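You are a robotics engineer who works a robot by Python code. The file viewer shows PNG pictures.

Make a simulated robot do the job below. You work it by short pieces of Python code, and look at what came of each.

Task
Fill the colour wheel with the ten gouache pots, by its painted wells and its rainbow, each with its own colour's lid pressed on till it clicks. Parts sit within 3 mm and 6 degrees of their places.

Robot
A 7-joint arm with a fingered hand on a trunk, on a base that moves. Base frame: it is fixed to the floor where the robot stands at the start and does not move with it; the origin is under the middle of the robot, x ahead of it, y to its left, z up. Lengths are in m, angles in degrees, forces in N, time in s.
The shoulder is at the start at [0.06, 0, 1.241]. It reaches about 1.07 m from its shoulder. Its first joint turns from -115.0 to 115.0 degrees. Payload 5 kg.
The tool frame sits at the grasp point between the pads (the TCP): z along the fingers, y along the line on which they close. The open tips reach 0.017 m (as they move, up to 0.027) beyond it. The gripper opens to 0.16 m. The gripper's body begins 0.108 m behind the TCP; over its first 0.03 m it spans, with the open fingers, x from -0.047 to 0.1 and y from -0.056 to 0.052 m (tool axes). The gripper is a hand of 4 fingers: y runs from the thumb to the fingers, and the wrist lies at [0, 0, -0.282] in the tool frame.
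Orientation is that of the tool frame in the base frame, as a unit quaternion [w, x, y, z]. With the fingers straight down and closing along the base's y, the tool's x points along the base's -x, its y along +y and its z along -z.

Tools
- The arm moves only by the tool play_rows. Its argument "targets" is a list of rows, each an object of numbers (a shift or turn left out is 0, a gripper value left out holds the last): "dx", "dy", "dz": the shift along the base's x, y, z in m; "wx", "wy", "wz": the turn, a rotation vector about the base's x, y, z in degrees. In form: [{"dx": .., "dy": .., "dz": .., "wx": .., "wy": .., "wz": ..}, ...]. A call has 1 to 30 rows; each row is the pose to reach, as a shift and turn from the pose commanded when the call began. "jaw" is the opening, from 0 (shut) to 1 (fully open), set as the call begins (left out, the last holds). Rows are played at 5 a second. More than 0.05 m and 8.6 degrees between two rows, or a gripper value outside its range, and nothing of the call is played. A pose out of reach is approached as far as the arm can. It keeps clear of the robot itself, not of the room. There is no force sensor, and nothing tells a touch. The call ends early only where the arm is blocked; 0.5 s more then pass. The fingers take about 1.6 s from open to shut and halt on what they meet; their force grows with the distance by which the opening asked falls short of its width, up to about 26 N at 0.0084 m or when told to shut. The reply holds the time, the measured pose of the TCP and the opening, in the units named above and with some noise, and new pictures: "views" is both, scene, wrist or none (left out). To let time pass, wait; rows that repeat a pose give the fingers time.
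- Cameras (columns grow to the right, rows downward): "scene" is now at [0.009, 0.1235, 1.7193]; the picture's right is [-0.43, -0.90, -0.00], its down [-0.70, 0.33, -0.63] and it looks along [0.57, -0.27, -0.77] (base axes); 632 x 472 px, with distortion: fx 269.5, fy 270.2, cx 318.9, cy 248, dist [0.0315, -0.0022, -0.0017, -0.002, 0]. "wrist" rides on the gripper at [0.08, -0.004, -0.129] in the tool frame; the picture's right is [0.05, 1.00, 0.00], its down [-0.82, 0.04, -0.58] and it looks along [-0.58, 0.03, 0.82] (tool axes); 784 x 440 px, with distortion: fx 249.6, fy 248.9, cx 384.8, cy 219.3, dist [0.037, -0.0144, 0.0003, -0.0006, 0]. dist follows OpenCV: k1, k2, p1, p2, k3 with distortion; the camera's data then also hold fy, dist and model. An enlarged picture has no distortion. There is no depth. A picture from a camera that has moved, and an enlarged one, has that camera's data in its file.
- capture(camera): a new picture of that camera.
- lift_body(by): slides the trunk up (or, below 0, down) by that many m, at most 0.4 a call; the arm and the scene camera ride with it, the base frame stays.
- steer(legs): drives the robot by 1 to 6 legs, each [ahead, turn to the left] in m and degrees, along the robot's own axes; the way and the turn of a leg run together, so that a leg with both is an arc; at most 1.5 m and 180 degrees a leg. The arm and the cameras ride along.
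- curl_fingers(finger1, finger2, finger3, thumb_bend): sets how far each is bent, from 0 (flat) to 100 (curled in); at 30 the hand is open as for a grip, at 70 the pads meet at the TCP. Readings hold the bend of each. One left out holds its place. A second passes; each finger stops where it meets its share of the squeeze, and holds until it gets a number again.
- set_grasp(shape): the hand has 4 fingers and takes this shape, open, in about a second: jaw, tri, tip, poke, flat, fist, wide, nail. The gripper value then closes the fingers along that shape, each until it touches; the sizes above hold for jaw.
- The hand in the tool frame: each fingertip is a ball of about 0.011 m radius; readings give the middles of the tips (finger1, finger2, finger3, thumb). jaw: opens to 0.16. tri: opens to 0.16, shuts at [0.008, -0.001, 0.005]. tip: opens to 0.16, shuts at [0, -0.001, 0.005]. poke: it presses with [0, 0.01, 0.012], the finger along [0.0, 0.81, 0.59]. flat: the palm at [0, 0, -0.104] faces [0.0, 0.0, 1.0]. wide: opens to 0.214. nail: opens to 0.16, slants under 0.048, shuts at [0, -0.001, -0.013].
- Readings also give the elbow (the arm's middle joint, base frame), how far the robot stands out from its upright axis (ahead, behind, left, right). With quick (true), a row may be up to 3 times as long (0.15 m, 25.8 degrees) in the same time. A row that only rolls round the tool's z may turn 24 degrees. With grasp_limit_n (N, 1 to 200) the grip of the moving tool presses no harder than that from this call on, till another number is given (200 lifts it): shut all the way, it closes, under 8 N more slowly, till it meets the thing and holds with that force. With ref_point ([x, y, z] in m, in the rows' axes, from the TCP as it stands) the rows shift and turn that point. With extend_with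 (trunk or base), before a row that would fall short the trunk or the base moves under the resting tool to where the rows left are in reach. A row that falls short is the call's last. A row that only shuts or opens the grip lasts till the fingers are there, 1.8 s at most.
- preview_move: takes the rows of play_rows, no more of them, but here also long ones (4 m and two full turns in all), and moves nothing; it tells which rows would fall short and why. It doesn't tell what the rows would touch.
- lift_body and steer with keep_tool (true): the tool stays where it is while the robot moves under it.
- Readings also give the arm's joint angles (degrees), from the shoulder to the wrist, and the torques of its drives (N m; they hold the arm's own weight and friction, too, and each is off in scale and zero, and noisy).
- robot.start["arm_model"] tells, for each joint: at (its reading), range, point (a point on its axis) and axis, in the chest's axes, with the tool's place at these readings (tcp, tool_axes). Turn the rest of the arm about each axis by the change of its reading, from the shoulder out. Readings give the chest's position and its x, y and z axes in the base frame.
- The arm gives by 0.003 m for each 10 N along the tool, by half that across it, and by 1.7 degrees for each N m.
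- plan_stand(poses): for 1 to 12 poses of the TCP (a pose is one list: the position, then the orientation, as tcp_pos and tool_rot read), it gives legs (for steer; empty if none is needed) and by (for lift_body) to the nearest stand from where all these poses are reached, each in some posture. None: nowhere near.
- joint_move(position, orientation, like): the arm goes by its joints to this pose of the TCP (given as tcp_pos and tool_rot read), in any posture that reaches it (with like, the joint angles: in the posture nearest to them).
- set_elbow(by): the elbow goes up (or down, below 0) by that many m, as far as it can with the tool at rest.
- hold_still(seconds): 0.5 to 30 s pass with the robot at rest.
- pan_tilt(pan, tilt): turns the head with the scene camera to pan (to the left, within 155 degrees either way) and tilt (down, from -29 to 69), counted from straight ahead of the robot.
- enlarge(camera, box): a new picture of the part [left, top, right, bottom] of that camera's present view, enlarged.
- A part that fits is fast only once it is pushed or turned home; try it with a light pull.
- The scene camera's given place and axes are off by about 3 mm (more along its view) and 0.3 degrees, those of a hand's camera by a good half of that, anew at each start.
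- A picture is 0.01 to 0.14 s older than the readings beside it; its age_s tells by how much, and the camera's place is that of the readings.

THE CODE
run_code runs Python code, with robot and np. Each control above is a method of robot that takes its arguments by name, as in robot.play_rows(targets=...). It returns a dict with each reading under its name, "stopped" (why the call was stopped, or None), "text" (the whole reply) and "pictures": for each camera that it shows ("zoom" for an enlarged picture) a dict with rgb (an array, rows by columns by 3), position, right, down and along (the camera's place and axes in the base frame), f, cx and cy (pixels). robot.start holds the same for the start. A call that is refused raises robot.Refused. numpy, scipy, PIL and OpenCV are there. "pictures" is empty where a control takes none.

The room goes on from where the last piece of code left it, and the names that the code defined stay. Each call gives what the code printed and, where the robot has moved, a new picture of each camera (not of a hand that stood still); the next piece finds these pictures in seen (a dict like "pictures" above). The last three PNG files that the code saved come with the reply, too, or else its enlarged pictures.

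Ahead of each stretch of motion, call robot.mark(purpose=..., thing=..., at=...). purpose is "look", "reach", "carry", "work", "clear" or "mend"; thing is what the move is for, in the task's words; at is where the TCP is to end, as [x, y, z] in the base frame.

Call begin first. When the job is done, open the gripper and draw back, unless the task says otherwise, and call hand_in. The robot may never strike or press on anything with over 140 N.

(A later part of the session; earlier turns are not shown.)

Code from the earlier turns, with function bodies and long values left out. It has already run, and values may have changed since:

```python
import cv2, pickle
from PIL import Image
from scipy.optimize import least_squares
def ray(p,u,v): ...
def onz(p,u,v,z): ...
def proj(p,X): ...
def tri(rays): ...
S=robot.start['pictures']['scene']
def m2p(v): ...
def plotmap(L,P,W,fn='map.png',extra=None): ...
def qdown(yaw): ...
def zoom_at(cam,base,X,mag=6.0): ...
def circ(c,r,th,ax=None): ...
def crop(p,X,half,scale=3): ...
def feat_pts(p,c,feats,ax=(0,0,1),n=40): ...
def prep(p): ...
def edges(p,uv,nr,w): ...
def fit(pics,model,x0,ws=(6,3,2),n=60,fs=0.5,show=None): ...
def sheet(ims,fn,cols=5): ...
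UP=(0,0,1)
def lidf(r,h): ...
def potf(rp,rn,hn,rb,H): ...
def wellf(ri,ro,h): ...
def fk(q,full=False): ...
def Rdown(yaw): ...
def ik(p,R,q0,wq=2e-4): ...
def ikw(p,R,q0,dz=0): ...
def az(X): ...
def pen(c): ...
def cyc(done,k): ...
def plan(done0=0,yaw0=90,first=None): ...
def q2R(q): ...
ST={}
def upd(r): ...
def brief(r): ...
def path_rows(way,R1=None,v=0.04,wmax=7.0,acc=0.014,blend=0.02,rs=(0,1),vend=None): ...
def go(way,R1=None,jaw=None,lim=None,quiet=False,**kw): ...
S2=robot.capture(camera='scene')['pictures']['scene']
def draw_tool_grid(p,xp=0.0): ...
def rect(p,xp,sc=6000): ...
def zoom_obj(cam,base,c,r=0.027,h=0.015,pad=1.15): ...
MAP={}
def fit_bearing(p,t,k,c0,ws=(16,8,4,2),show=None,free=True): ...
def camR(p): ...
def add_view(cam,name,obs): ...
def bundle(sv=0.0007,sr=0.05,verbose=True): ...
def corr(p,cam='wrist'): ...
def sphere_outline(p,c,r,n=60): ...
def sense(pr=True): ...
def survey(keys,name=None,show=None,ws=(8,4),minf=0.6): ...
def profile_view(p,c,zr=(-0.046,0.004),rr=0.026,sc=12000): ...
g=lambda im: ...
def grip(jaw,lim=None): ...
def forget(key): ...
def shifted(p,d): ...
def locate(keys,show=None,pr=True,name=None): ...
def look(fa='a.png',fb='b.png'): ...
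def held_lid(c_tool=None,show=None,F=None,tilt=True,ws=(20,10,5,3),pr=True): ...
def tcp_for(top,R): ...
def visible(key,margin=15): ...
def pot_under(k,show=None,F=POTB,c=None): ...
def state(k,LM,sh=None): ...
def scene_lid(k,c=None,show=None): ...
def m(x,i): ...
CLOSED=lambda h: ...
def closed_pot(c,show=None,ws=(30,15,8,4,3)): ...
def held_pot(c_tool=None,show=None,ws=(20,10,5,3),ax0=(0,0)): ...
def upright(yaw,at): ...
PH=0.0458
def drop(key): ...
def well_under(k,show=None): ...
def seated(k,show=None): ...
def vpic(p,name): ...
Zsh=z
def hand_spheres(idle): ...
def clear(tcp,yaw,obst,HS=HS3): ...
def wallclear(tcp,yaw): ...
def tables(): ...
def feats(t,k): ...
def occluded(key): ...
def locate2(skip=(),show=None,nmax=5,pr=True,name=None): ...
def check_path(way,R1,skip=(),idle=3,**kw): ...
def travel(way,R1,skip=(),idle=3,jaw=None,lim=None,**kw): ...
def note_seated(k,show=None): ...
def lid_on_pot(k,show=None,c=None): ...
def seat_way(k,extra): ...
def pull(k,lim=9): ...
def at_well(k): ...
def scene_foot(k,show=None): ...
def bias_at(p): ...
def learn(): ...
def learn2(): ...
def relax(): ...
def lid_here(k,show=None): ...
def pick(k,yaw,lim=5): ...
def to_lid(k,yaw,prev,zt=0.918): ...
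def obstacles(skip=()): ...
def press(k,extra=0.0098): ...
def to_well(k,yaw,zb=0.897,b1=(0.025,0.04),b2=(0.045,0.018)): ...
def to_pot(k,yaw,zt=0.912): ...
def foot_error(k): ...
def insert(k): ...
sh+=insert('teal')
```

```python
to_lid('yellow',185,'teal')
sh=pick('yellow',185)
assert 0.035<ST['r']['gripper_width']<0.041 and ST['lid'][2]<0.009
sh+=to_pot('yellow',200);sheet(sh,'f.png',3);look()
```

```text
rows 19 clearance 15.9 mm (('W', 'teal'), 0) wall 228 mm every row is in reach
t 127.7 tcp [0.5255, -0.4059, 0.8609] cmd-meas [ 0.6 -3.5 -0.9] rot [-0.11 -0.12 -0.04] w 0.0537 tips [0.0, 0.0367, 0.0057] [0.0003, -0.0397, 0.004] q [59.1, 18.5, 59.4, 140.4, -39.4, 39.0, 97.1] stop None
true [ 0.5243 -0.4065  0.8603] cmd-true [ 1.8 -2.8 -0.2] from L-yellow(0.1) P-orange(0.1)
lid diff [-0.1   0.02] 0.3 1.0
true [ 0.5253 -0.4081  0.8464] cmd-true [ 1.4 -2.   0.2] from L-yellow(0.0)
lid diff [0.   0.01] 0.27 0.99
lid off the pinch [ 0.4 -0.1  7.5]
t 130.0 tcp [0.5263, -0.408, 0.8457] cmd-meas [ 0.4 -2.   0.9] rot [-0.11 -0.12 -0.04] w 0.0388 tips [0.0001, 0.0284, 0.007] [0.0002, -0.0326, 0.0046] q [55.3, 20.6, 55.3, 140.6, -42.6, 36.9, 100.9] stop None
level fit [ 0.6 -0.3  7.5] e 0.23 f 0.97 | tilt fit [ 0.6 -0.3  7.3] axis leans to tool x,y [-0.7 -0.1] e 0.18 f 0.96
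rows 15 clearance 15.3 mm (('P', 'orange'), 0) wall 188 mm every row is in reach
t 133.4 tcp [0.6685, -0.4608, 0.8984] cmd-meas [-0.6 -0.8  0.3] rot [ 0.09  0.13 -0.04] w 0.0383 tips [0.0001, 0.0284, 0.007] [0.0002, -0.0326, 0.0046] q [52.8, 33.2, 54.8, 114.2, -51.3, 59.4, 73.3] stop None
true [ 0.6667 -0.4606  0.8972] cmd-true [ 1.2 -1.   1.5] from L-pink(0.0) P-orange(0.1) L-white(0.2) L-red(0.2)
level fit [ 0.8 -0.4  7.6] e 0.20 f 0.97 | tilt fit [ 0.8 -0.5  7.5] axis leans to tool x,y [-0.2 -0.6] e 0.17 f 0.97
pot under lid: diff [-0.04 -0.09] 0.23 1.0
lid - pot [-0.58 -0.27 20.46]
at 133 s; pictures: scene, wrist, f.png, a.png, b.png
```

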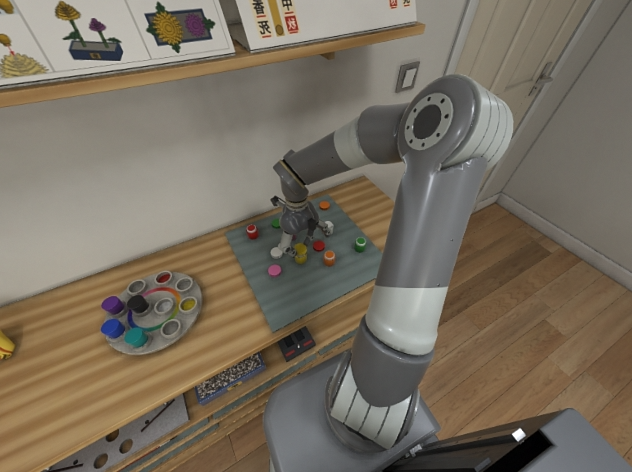

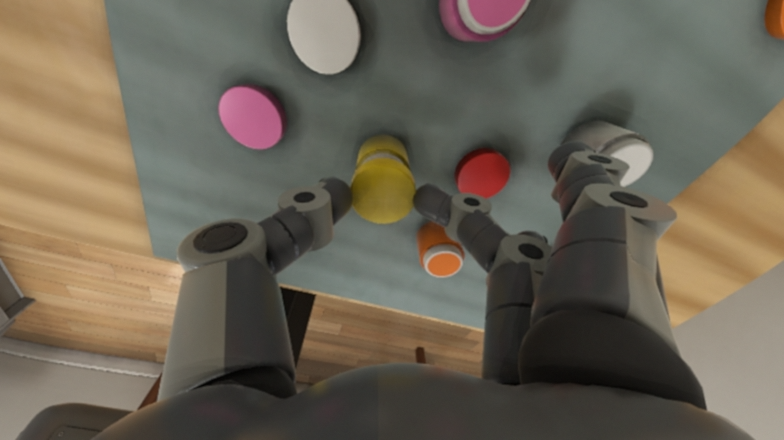

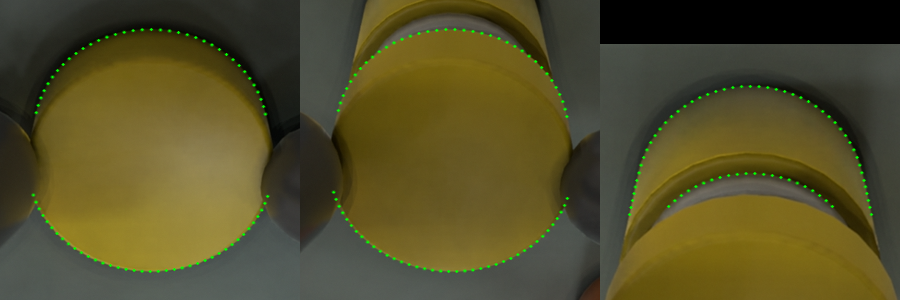

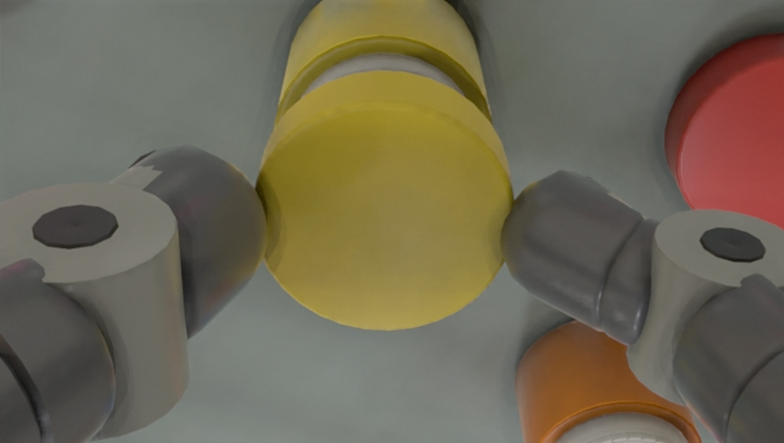

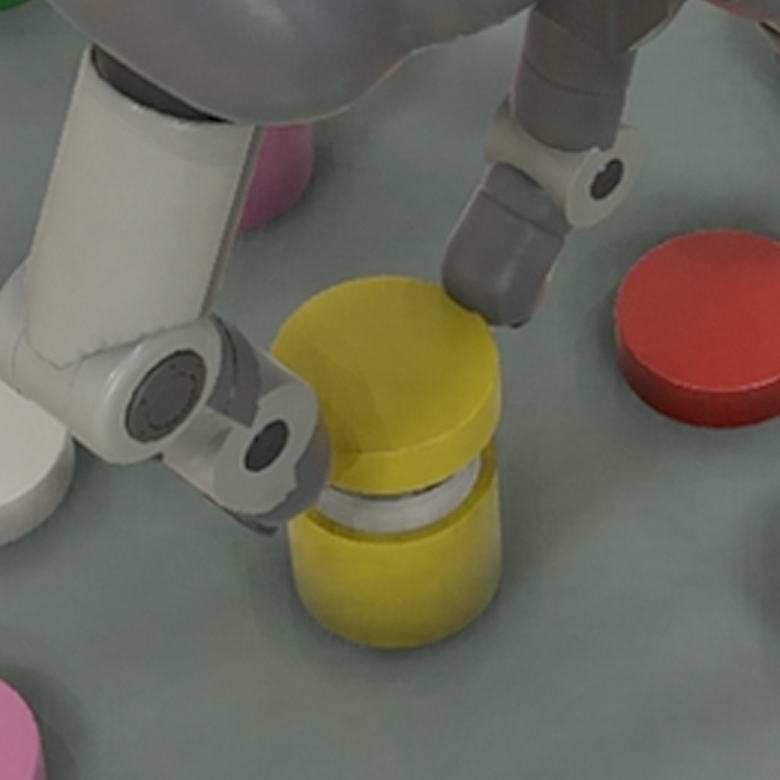

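```python
def press_pull(k):
    sh=press(k,extra=0.011);h=ST['true'][2]-ST['lid'][2]-MAP['P',k][2]
    assert h<0.0043 and ST['lid'][2]<0.003 and abs(ST['lid'][0])<0.004,'not home or the pinch is too high'
    sh+=pull(k);return sh
sh=press_pull('yellow');sheet(sh,'f.png');look()
```

```text
t 135.6 tcp [0.6684, -0.4603, 0.8712] cmd-meas [-0.3 -1.3  0.3] rot [-0.02  0.11 -0.04] w 0.0383 tips [0.0006, 0.0272, 0.0057] [0.0002, -0.0326, 0.0046] q [50.6, 35.5, 52.1, 115.0, -52.9, 56.1, 76.4] stop None
true [ 0.6672 -0.46    0.8707] cmd-true [ 0.9 -1.6  0.8] from L-pink(0.1) P-orange(0.1)
pot moved [ 0.02 -0.08] (0.19 1.00) lid free fit [0.04 0.04 3.63] lid height 3.57 (0.17 1.00) in tool [ 0.8 -0.  -2. ]
scene: lid top over pot top 3.13 mm 0.04 0.89 0.04 1.0
t 136.8 tcp [0.6687, -0.4602, 0.8855] cmd-meas [-0.6 -1.4  1. ] rot [ 0.09  0.13 -0.04] w 0.0358 tips [0.0, 0.0284, 0.0059] [0.0006, -0.031, 0.0045] q [51.4, 33.9, 53.1, 114.7, -51.5, 57.6, 74.6] stop None
true [ 0.667  -0.4601  0.8851] cmd-true [ 1.1 -1.5  1.4] from L-pink(0.2) P-orange(0.2) L-white(0.2) L-red(0.2)
upright fit [ 0.8 -0.2 -1.6] e 0.57 f 0.63 | free fit [ 1.   0.8 -1.6] leans (world x,y) [ 0.6 -1.3] (tool x,y) [0.2 1.4] e 0.13 f 1.00
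at 137 s; pictures: scene, wrist, f.png, a.png, b.png
```

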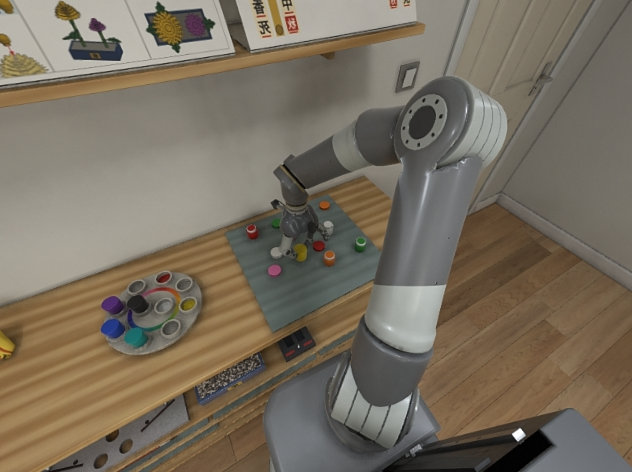

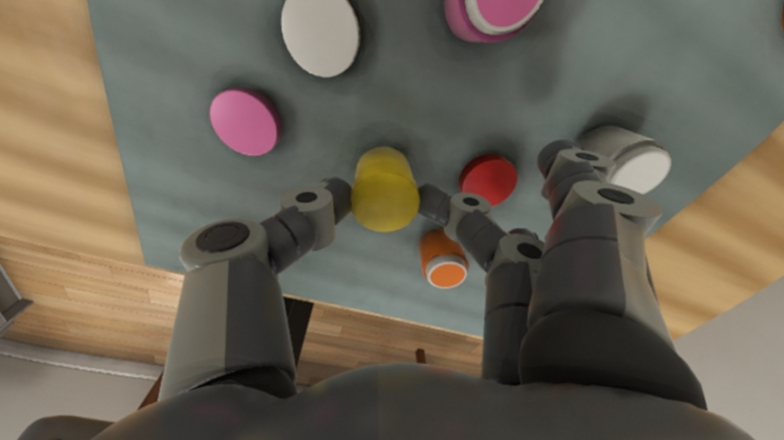

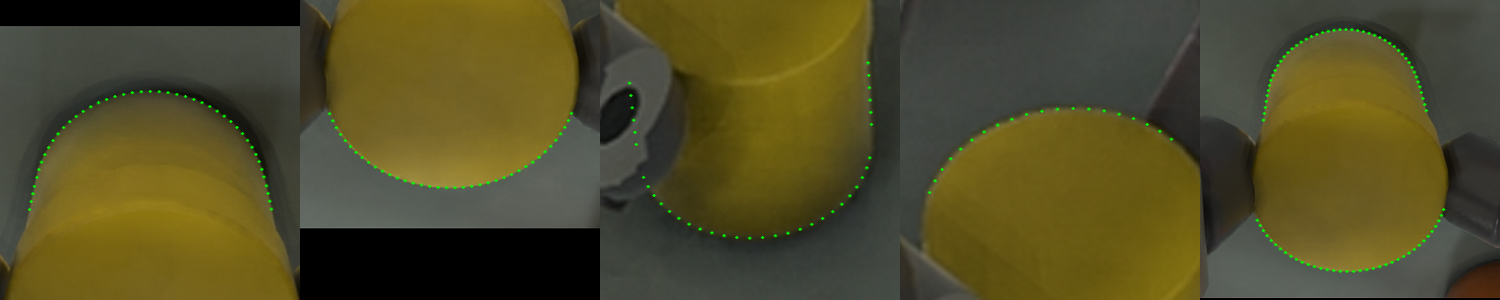

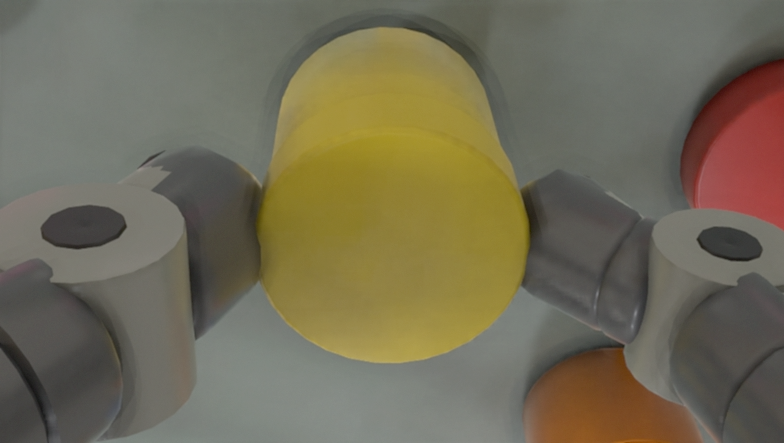

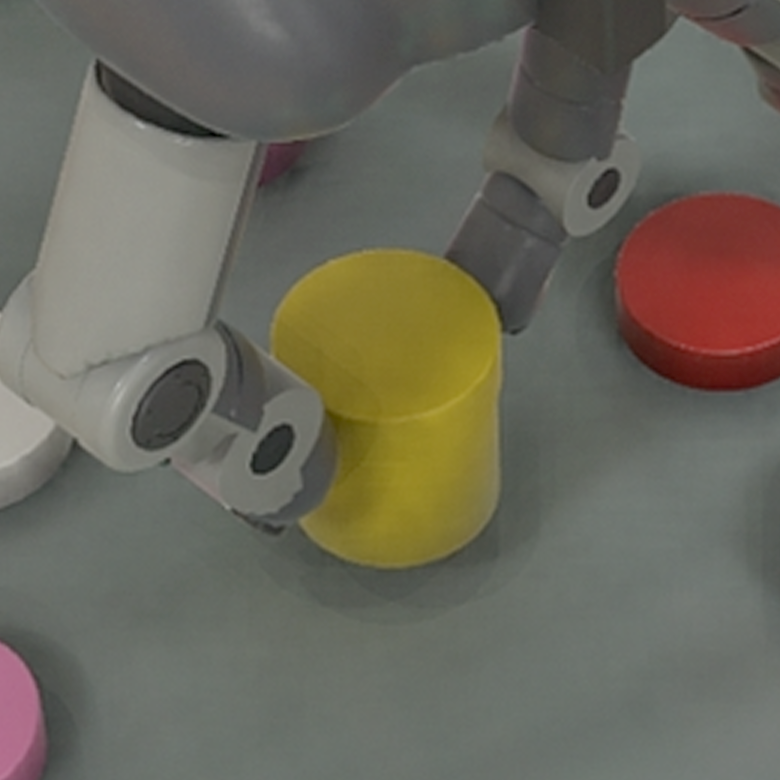

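```python
def pot_length(show=None):
    Wc=shifted(corr(ST['W']),ST['off']);ct,at=ST['pot'];c0=ST['true']+ST['tR']@ct;ax=ST['tR']@at
    pw=shifted(corr(zoom_obj('wrist',Wc,c0,r=0.026,h=0.048,pad=1.05)),ST['off'])
    s=robot.capture(camera='scene')['pictures']['scene'];ps=corr(zoom_at('scene',corr(s,'scene'),c0-[0,0,0.02]),'scene')
    def m(x,i):
        F=[('arc',0,0.0207,110,250),('arc',-x[5],0.0199,-70,70),('side',-0.027,-0.041,0.02,4)]
        return (x[:3]+(np.r_[x[6:8],0] if i else 0),F,(x[3]*15,x[4]*15,1))
    x0=[*c0,ax[0]/15,ax[1]/15,0.044,0,0]
    y,e,f=fit([ps],lambda y,i:m(np.r_[x0[:6],y],1),[0,0],ws=(5,3),n=120);x0[6:]=y
    x,e,f=fit([pw,ps],m,x0,ws=(4,3,2),n=120,show=show);print('length %.2f mm'%(x[5]*1000),'lean',np.degrees(x[3:5]*15).round(2),round(e,2),round(f,2))
sh=[];pot_length(sh);sheet(sh,'f.png')
s=robot.capture(camera='scene')['pictures']['scene'];sh=[]
def seated_heights(keys,sh=None,s=None):
    s=s or robot.capture(camera='scene')['pictures']['scene']
    for k in keys:
        c=MAP['W',k];z=corr(zoom_at('scene',corr(s,'scene'),c+[0,0,0.015]),'scene')
        x,e,f=fit([z],lambda x,i:((x[0],x[1],c[2]),[('arc',0,0.0255,-70,70),('arc',-0.014,0.0255,-50,50)],UP),c[:2],ws=(3,2),n=120,show=sh)
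        y,e2,f2=fit([z],lambda y,i:((y[0],y[1],c[2]+PH-0.014),[('arc',0,0.0207,100,260),('side',-0.002,-0.009,0.021,3)],UP),x,ws=(3,2),n=120,show=sh)
        print(k,'well diff',((x-c[:2])*1000).round(2),'lid - well at nominal height',((y-x)*1000).round(2),np.round([e,f,e2,f2],2))
seated_heights(['blue','purple','black','teal'],sh);sheet(sh,'c.png',4)
```

```text
length 43.75 mm lean [ 0.56 -1.29] 0.08 0.98
blue well diff [-0.07 -0.03] lid - well at nominal height [ 0.33 -0.5 ] [0.13 0.94 0.05 0.98]
purple well diff [-0.06 -0.05] lid - well at nominal height [ 0.27 -0.48] [0.18 0.81 0.04 0.98]
black well diff [-0.2 -0. ] lid - well at nominal height [-0.31  0.72] [0.09 0.94 0.12 0.97]
teal well diff [ 0.08 -0.06] lid - well at nominal height [0.52 0.75] [0.17 0.94 0.08 1.  ]
at 137 s; pictures: f.png, c.png
```

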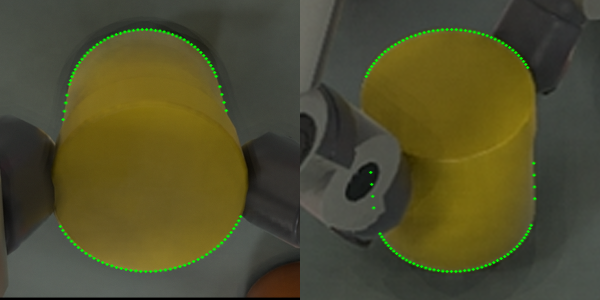

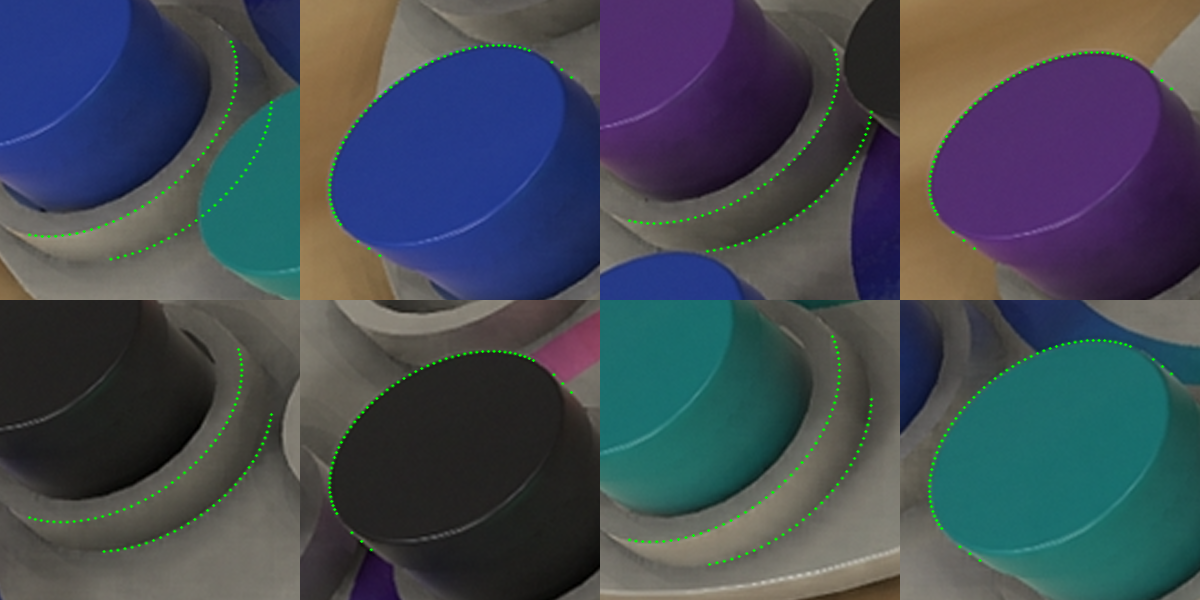

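```python
def insert(k,over=0.002):
    e=foot_error(k);assert np.linalg.norm(e[:2])<0.004,e
    rl=relax();e=e-rl;b0=ST['cp']-ST['true']+rl;dz=-(e[2]-0.001+0.014+over);c=ST['cp']
    go([c+[-e[0],-e[1],-0.002],c+[-e[0],-e[1],dz]],v=0.005,acc=0.003,blend=0.002)
    sense(pr=False);locate2(skip=[('W',k)]);push=(b0-(ST['cp']-ST['true']))[2];learn2()
    top=ST['true'][2]-ST['lid'][2]-(MAP['W',k][2]+PH-0.014);print('held up by %.1f mm; lid top over its seat %.1f mm'%(push*1000,top*1000))
    assert push<over+0.002 and abs(top)<0.003,'not seated'
    robot.mark(purpose='clear',thing=k+' pot',at=[float(v) for v in ST['true']])
    grip(0.33);ST['hold']=None;sense(pr=False);locate2(skip=[('W',k)]);sh=[];note_seated(k,sh);return sh
sh=to_well('yellow',200)
sh+=insert('yellow',over=0.003);sheet(sh,'f.png');look()
```

```text
rows 19 clearance 22.4 mm (('W', 'white'), 18) wall 183 mm every row is in reach
t 140.9 tcp [0.659, -0.0898, 0.9007] cmd-meas [-0.2 -2.5  0.1] rot [-0.1   0.04 -0.4 ] w 0.0358 tips [-0.001, 0.0274, 0.006] [0.0006, -0.031, 0.0045] q [4.5, 40.6, 52.2, 101.6, -57.7, 67.8, 112.5] stop None
true [ 0.6578 -0.0901  0.8999] cmd-true [ 1.  -2.2  0.9] from W-orange(0.1) W-white(0.1) T-teal(0.3) L-white(0.5)
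well under pot: diff [-0.03  0.06] 0.25 1.0
upright fit [ 1.   0.4 -1.8] e 0.14 f 0.96 | free fit [ 0.7  0.5 -1.5] leans (world x,y) [-0.3 -0.2] (tool x,y) [-0.1  1.4] e 0.14 f 0.96
foot - well [0.03 0.7  7.87]
scene foot - well [0.51 0.89] [0.1  0.93 0.1  1.  ]
both cameras: foot - well [0.18 0.8  8.21]
t 142.7 tcp [0.6587, -0.0917, 0.8789] cmd-meas [-0.  -1.2 -2. ] rot [-0.12  0.16 -0.28] w 0.0365 tips [-0.001, 0.0274, 0.006] [-0.0003, -0.0303, 0.0043] q [3.7, 42.1, 50.5, 102.6, -58.4, 64.8, 114.5] stop None
true [ 0.6577 -0.0921  0.8778] cmd-true [ 0.9 -0.8 -1. ] from W-orange(0.0) W-white(0.0) T-teal(0.1) L-white(0.2)
held up by 2.2 mm; lid top over its seat -1.5 mm
t 144.2 tcp [0.6579, -0.0912, 0.8767] cmd-meas [ 0.8 -1.7  0.2] rot [-0.23  0.14 -0.4 ] w 0.0534 tips [-0.0001, 0.0358, 0.0064] [-0.0004, -0.0389, 0.0042] q [3.6, 42.3, 50.4, 102.5, -58.5, 64.8, 114.7] stop None
true [ 0.6578 -0.092   0.8758] cmd-true [ 0.8 -0.9  1.1] from W-orange(0.1) W-white(0.0) T-teal(0.2) L-white(0.1)
yellow seated: lid top - expected [-0.22 -0.99 -0.36] 0.2 0.98 at nominal height [ 0.04 -0.85]
at 144 s; pictures: scene, wrist, f.png, a.png, b.png
```

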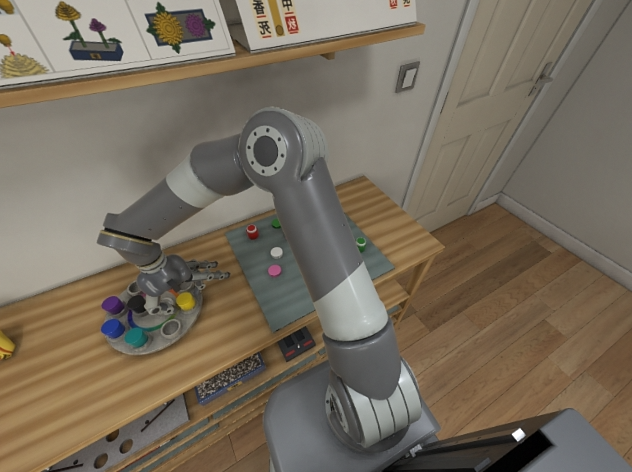

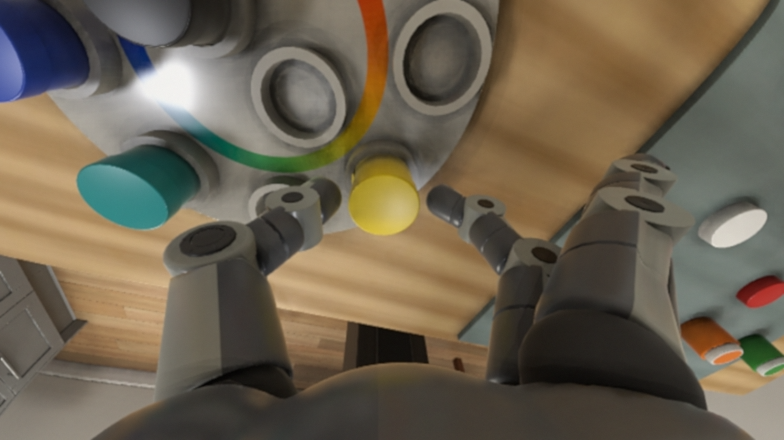

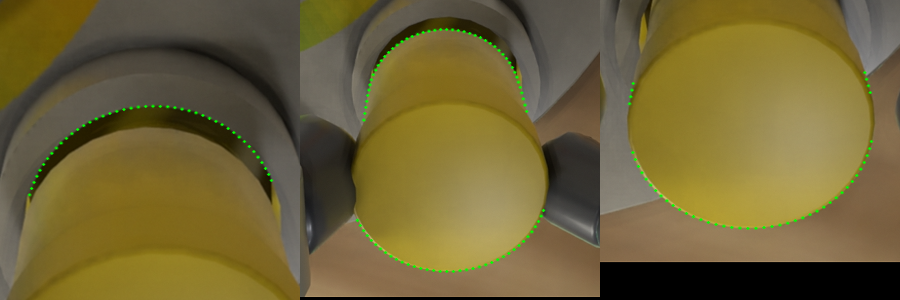

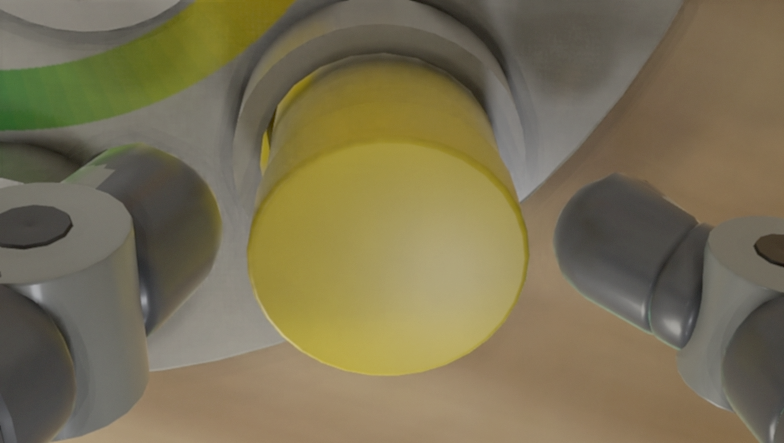

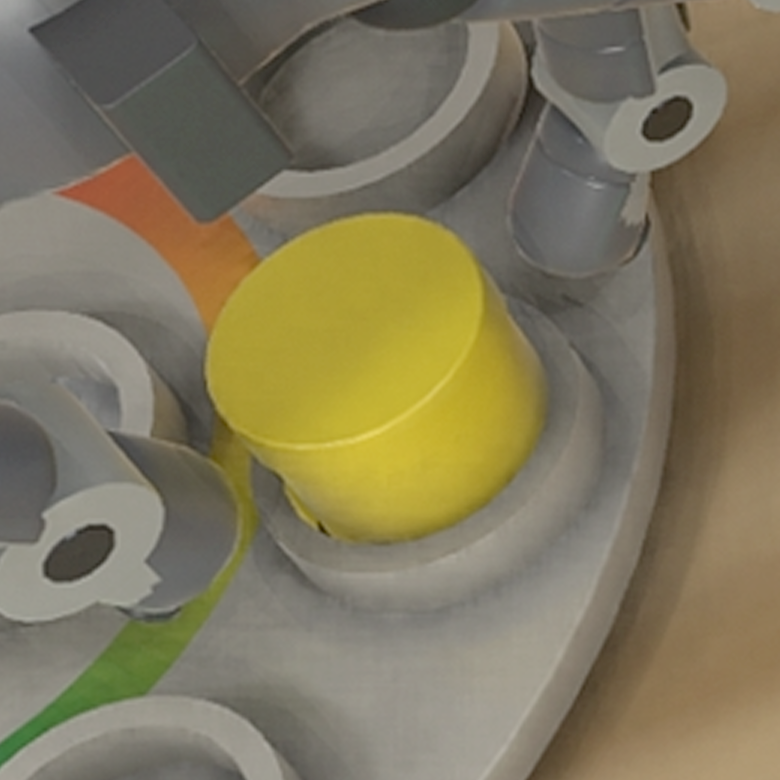

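```python
to_lid('pink',200,'yellow')
sh=pick('pink',200)
assert 0.035<ST['r']['gripper_width']<0.041 and ST['lid'][2]<0.009
sh+=to_pot('pink',200);sheet(sh,'f.png',3);look()
```

```text
rows 17 clearance 11.7 mm (('W', 'yellow'), 0) wall 183 mm every row is in reach
t 148.1 tcp [0.6606, -0.3637, 0.8597] cmd-meas [ 1.3 -0.5  0.5] rot [-0.07 -0.25 -0.04] w 0.0535 tips [-0.0001, 0.0358, 0.0064] [-0.0004, -0.0389, 0.0042] q [39.8, 35.8, 52.4, 117.4, -54.0, 54.3, 90.1] stop None
true [ 0.661  -0.3631  0.8598] cmd-true [ 1.  -1.1  0.4] from L-white(0.1) L-pink(0.1) P-pink(0.0)
lid diff [-0.08 -0.06] 0.27 0.98
true [ 0.6606 -0.3631  0.8466] cmd-true [ 1.7 -0.7  0.4] from L-white(0.1) L-pink(0.1)
lid diff [-0.13 -0.08] 0.23 0.99
lid off the pinch [ 1.3 -0.3  7.7]
true [ 0.6621 -0.3627  0.8457] cmd-true [ 1.4 -0.8  0.9] from L-white(0.1) L-pink(0.1)
t 150.7 tcp [0.663, -0.3628, 0.847] cmd-meas [ 0.5 -0.6 -0.4] rot [ 0.02 -0.11 -0.04] w 0.0402 tips [0.0012, 0.0302, 0.0063] [0.0, -0.032, 0.0038] q [38.3, 37.0, 50.7, 117.5, -55.1, 52.6, 91.8] stop None
level fit [0.1 0.6 7.3] e 0.23 f 1.00 | tilt fit [0.2 0.6 7.2] axis leans to tool x,y [-0.6  0.1] e 0.19 f 1.00
rows 15 clearance 20.7 mm (('L', 'white'), 0) wall 77 mm every row is in reach
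t 154.0 tcp [0.779, -0.4726, 0.8979] cmd-meas [0.4 0.4 0.6] rot [-0.07 -0.25 -0.04] w 0.0386 tips [0.0, 0.0285, 0.006] [0.0006, -0.0313, 0.0041] q [40.3, 45.3, 48.2, 91.4, -57.2, 71.5, 66.7] stop None
true [ 0.7783 -0.4721  0.897 ] cmd-true [ 1.  -0.1  1.5] from L-red(0.0) P-orange(0.2) P-green(0.2) L-orange(0.4)
level fit [0.3 0.5 7.6] e 0.19 f 0.96 | tilt fit [0.3 0.4 7.4] axis leans to tool x,y [-0.6 -0.2] e 0.20 f 0.96
pot under lid: diff [-0.2  0.3] 0.26 0.99
lid - pot [-0.04 -1.3  20.32]
at 154 s; pictures: scene, wrist, f.png, a.png, b.png
```

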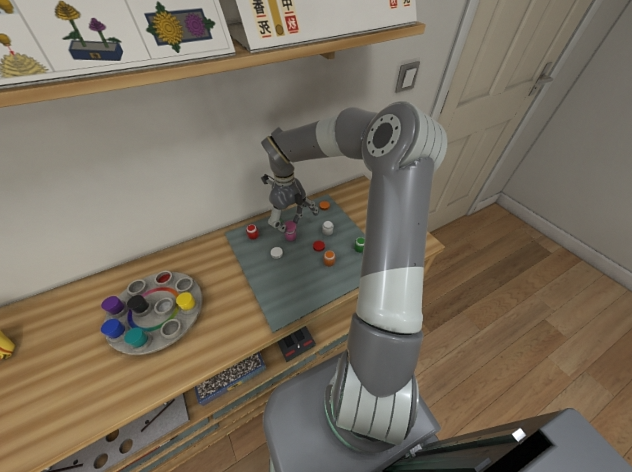

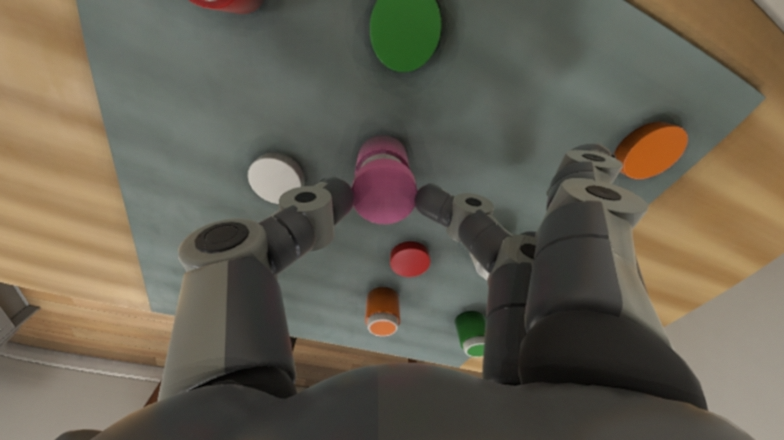

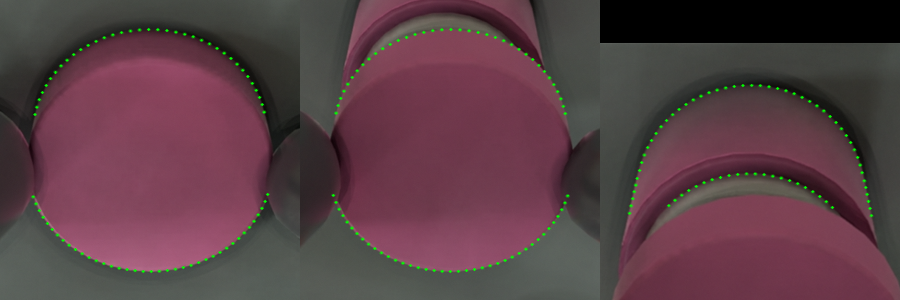

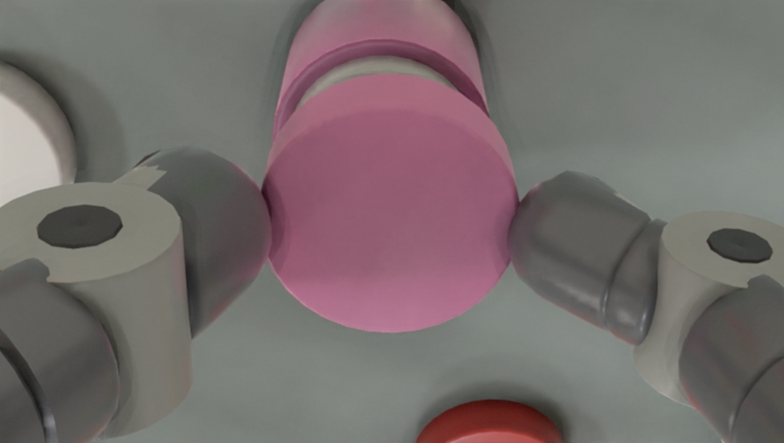

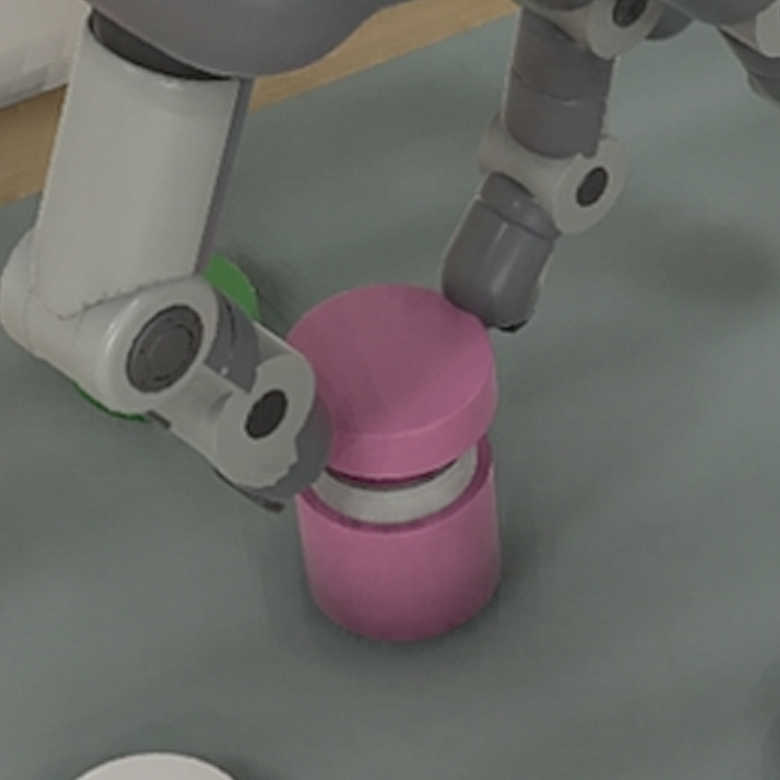

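```python
def press_pull(k,extra=0.0095):
    sh=press(k,extra=extra);h=ST['true'][2]-ST['lid'][2]-MAP['P',k][2]
    assert h<0.0043 and ST['lid'][2]<0.003 and abs(ST['lid'][0])<0.004,'not home or the pinch is too high'
    sh+=pull(k);pot_length(sh);return sh
sh=press_pull('pink');sheet(sh,'f.png',4);look()
```

```text
t 156.0 tcp [0.7798, -0.4691, 0.8744] cmd-meas [-0.5 -2.5 -1.4] rot [ 0.02 -0.11  0.08] w 0.039 tips [0.0, 0.0285, 0.006] [0.0006, -0.0313, 0.0041] q [39.4, 46.9, 46.9, 92.1, -57.6, 68.8, 68.7] stop None
true [ 0.7783 -0.4703  0.8746] cmd-true [ 1.  -1.3 -1.5] from L-red(0.1) L-orange(0.3) P-orange(0.3)
pot moved [-0.14  0.33] (0.23 1.00) lid free fit [0.17 0.12 3.91] lid height 3.66 (0.07 1.00) in tool [0.3 0.9 1.7]
scene: lid top over pot top 3.25 mm 0.22 0.94 0.04 1.0
t 157.2 tcp [0.7782, -0.4703, 0.8855] cmd-meas [ 1.1 -1.3  2.5] rot [ 0.02 -0.11 -0.04] w 0.0381 tips [0.0, 0.0285, 0.006] [0.0006, -0.0313, 0.0041] q [40.3, 46.4, 48.4, 91.9, -58.1, 70.4, 68.1] stop None
true [ 0.7781 -0.4707  0.8858] cmd-true [ 1.3 -0.9  2.3] from L-red(0.0) L-orange(0.2) P-orange(0.2)
upright fit [0.4 0.5 2.6] e 0.18 f 0.98 | free fit [0.6 0.5 2.4] leans (world x,y) [ 0.3 -0.1] (tool x,y) [-0.   0.1] e 0.15 f 0.99
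length 43.72 mm lean [ 0.1  -0.12] 0.11 0.97
at 157 s; pictures: scene, wrist, f.png, a.png, b.png
```

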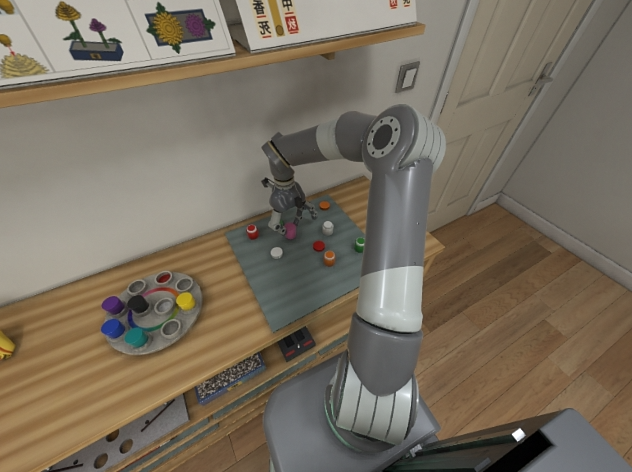

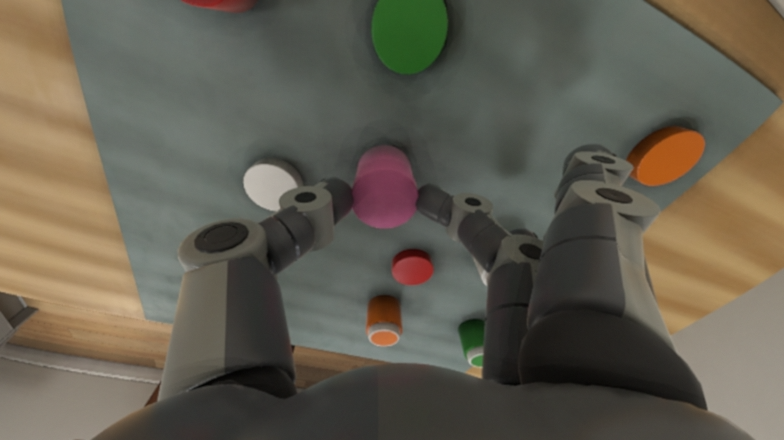

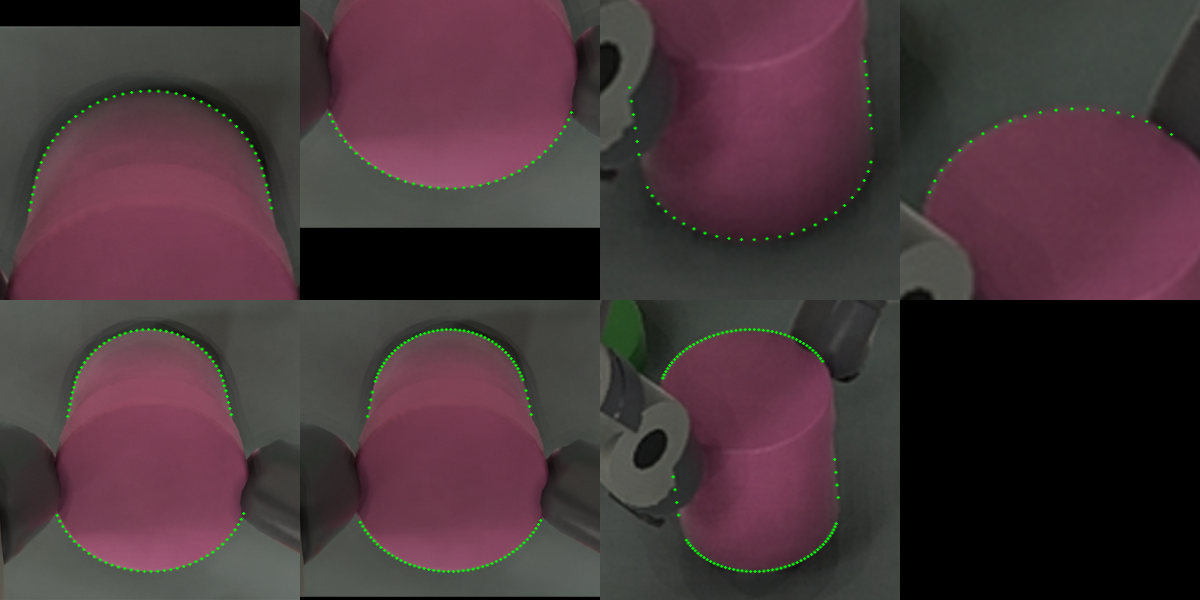

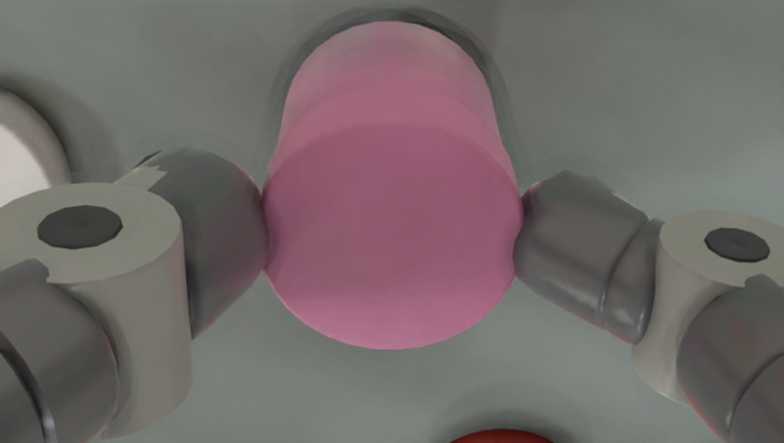

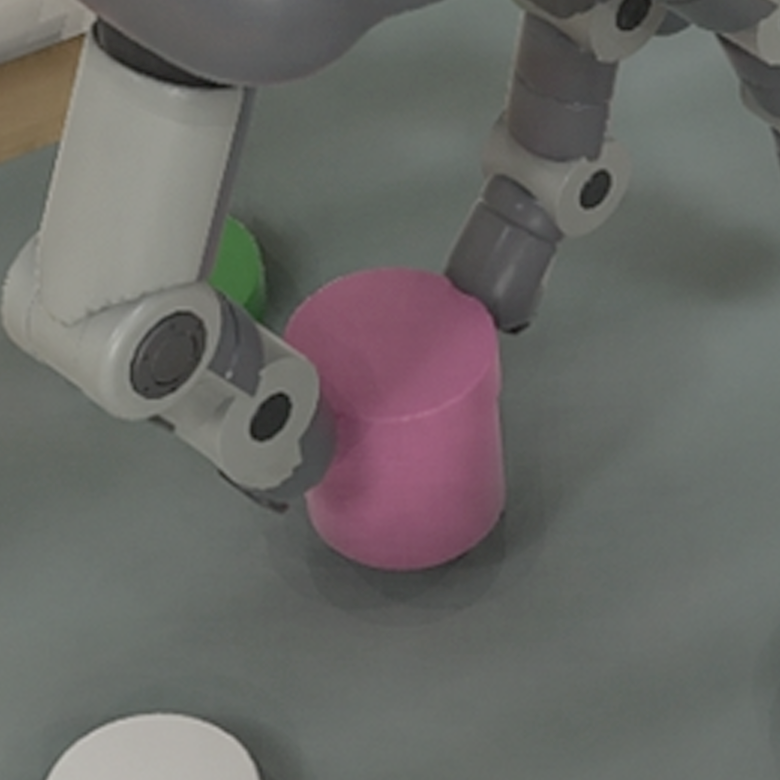

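```python
sn=corr(robot.capture(camera='scene')['pictures']['scene'],'scene')
def up(p,box,sc=5):
    return cv2.resize(p['rgb'][box[1]:box[3],box[0]:box[2]],None,fx=sc,fy=sc,interpolation=cv2.INTER_CUBIC)
Image.fromarray(np.vstack([up(S,(0,90,300,180)),up(S2,(150,20,450,110))])).save('a.png')
# shelf front edge, lower line, from the start view and the present one
n=np.array([1,0.037,0]);E=np.array([0.768,-0.873,1.394])
for p,uv in ((Zsh,(492,56)),(Zsh,(0,146)),(Zsh,(143,146)),(Zsh,(166,143))):
    o,d=ray(p,*uv)
    print(uv,[(dx,(o+d*((E@n+dx-o@n)/(d@n))).round(3)) for dx in (0,0.02,0.05)])
```

```text
(492, 56) [(0, array([ 0.768, -0.873,  1.379])), (0.02, array([ 0.789, -0.894,  1.373])), (0.05, array([ 0.82 , -0.925,  1.363]))]
(0, 146) [(0, array([ 0.754, -0.505,  1.379])), (0.02, array([ 0.775, -0.514,  1.373])), (0.05, array([ 0.805, -0.526,  1.363]))]
(143, 146) [(0, array([ 0.758, -0.599,  1.366])), (0.02, array([ 0.778, -0.61 ,  1.359])), (0.05, array([ 0.809, -0.628,  1.349]))]
(166, 143) [(0, array([ 0.758, -0.615,  1.365])), (0.02, array([ 0.779, -0.627,  1.358])), (0.05, array([ 0.81 , -0.645,  1.348]))]
at 157 s; pictures: a.png
```

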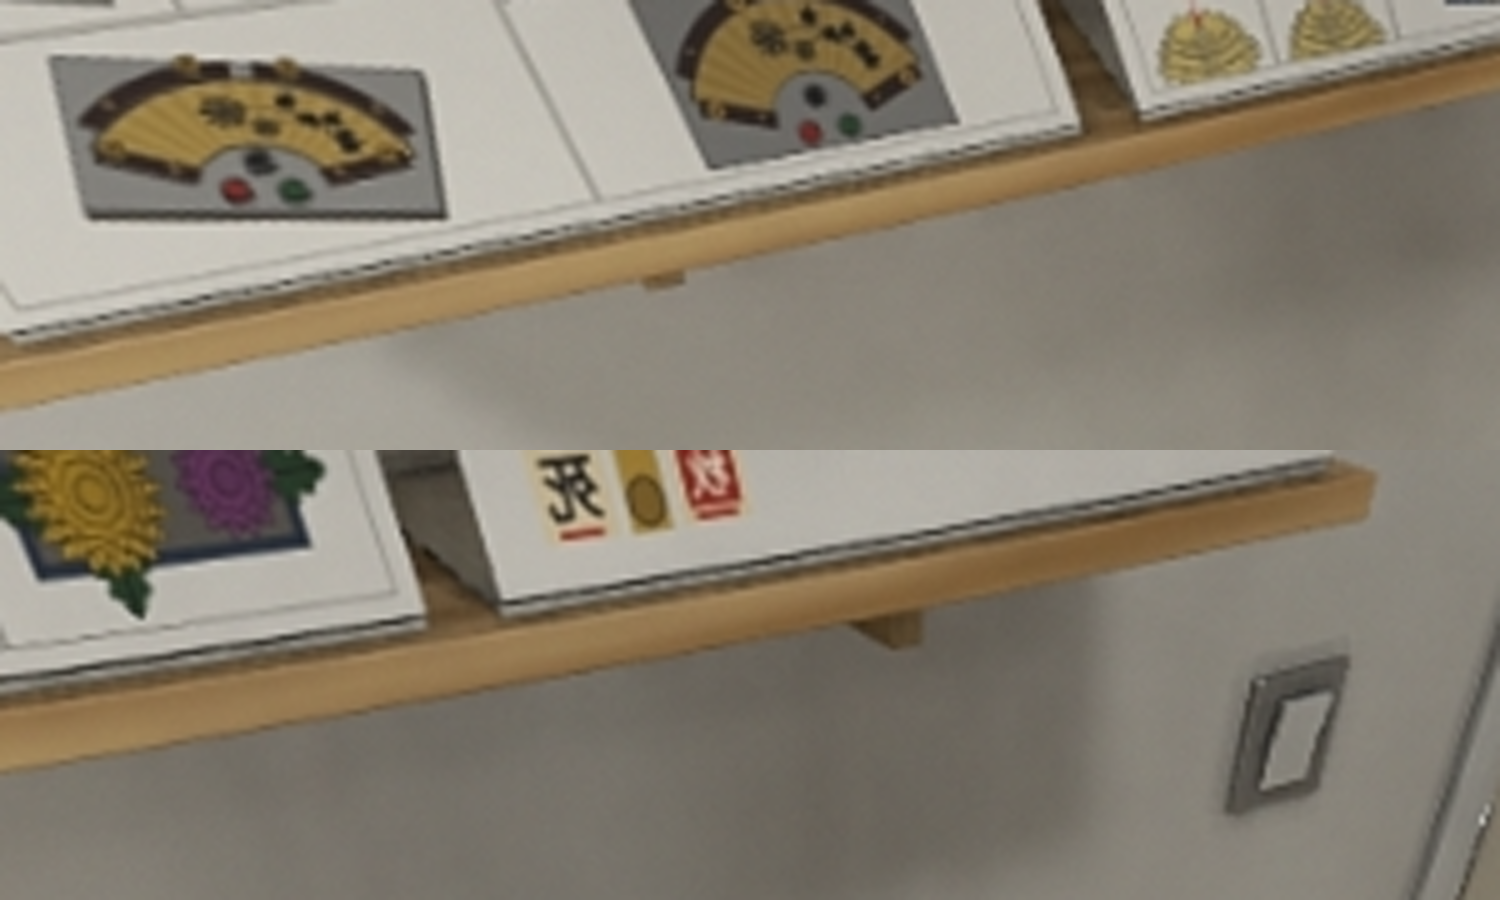

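```python
sh=to_well('pink',190)
sh+=insert('pink');sheet(sh,'f.png');look()
```

```text
rows 22 clearance 16.5 mm (('T', 'purple'), 21) wall 44 mm every row is in reach
t 162.0 tcp [0.7907, 0.0353, 0.9045] cmd-meas [ 2.1 -2.2  0.4] rot [-0.23  0.32 -0.33] w 0.038 tips [0.0, 0.0285, 0.006] [0.0006, -0.0313, 0.0041] q [-18.0, 61.4, 43.3, 54.0, -65.3, 90.7, 103.6] stop None
true [0.7911 0.0351 0.9037] cmd-true [ 1.7 -2.   1.2] from W-white(0.1) W-green(0.1) T-blue(0.2) T-yellow(0.1) T-teal(0.3)
well under pot: diff [0.36 0.37] 0.27 1.0
upright fit [0.9 0.4 2.3] e 0.23 f 0.96 | free fit [0.5 0.6 2.7] leans (world x,y) [-0.4 -0.4] (tool x,y) [-0.3  0.2] e 0.16 f 0.98
foot - well [-0.6   0.44  7.44]
scene foot - well [-1.03  0.18] [0.09 0.97 0.14 1.  ]
both cameras: foot - well [-0.61  0.52  7.  ]
t 163.7 tcp [0.7922, 0.0341, 0.883] cmd-meas [ 1.  -1.3  0. ] rot [-0.35  0.31 -0.33] w 0.0385 tips [0.0006, 0.028, 0.006] [0.0006, -0.0313, 0.0041] q [-17.9, 62.8, 42.8, 54.7, -64.9, 88.3, 104.9] stop None
true [0.792  0.0348 0.8828] cmd-true [ 1.2 -1.9  0.3] from W-white(0.0) W-green(0.0) T-yellow(0.1)
held up by 1.1 mm; lid top over its seat -0.8 mm
t 165.2 tcp [0.7929, 0.0358, 0.8815] cmd-meas [ 0.3 -3.   1.5] rot [-0.35  0.31 -0.33] w 0.0531 tips [-0.0004, 0.0364, 0.0055] [-0.0002, -0.0388, 0.004] q [-17.9, 62.8, 42.8, 54.7, -64.9, 88.2, 104.9] stop None
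true [0.7919 0.035  0.8814] cmd-true [ 1.3 -2.1  1.7] from W-white(0.1) W-green(0.1) T-yellow(0.2)
pink seated: lid top - expected [ 0.03  0.22 -0.48] 0.18 0.86 at nominal height [0.41 0.32]
at 165 s; pictures: scene, wrist, f.png, a.png, b.png
```

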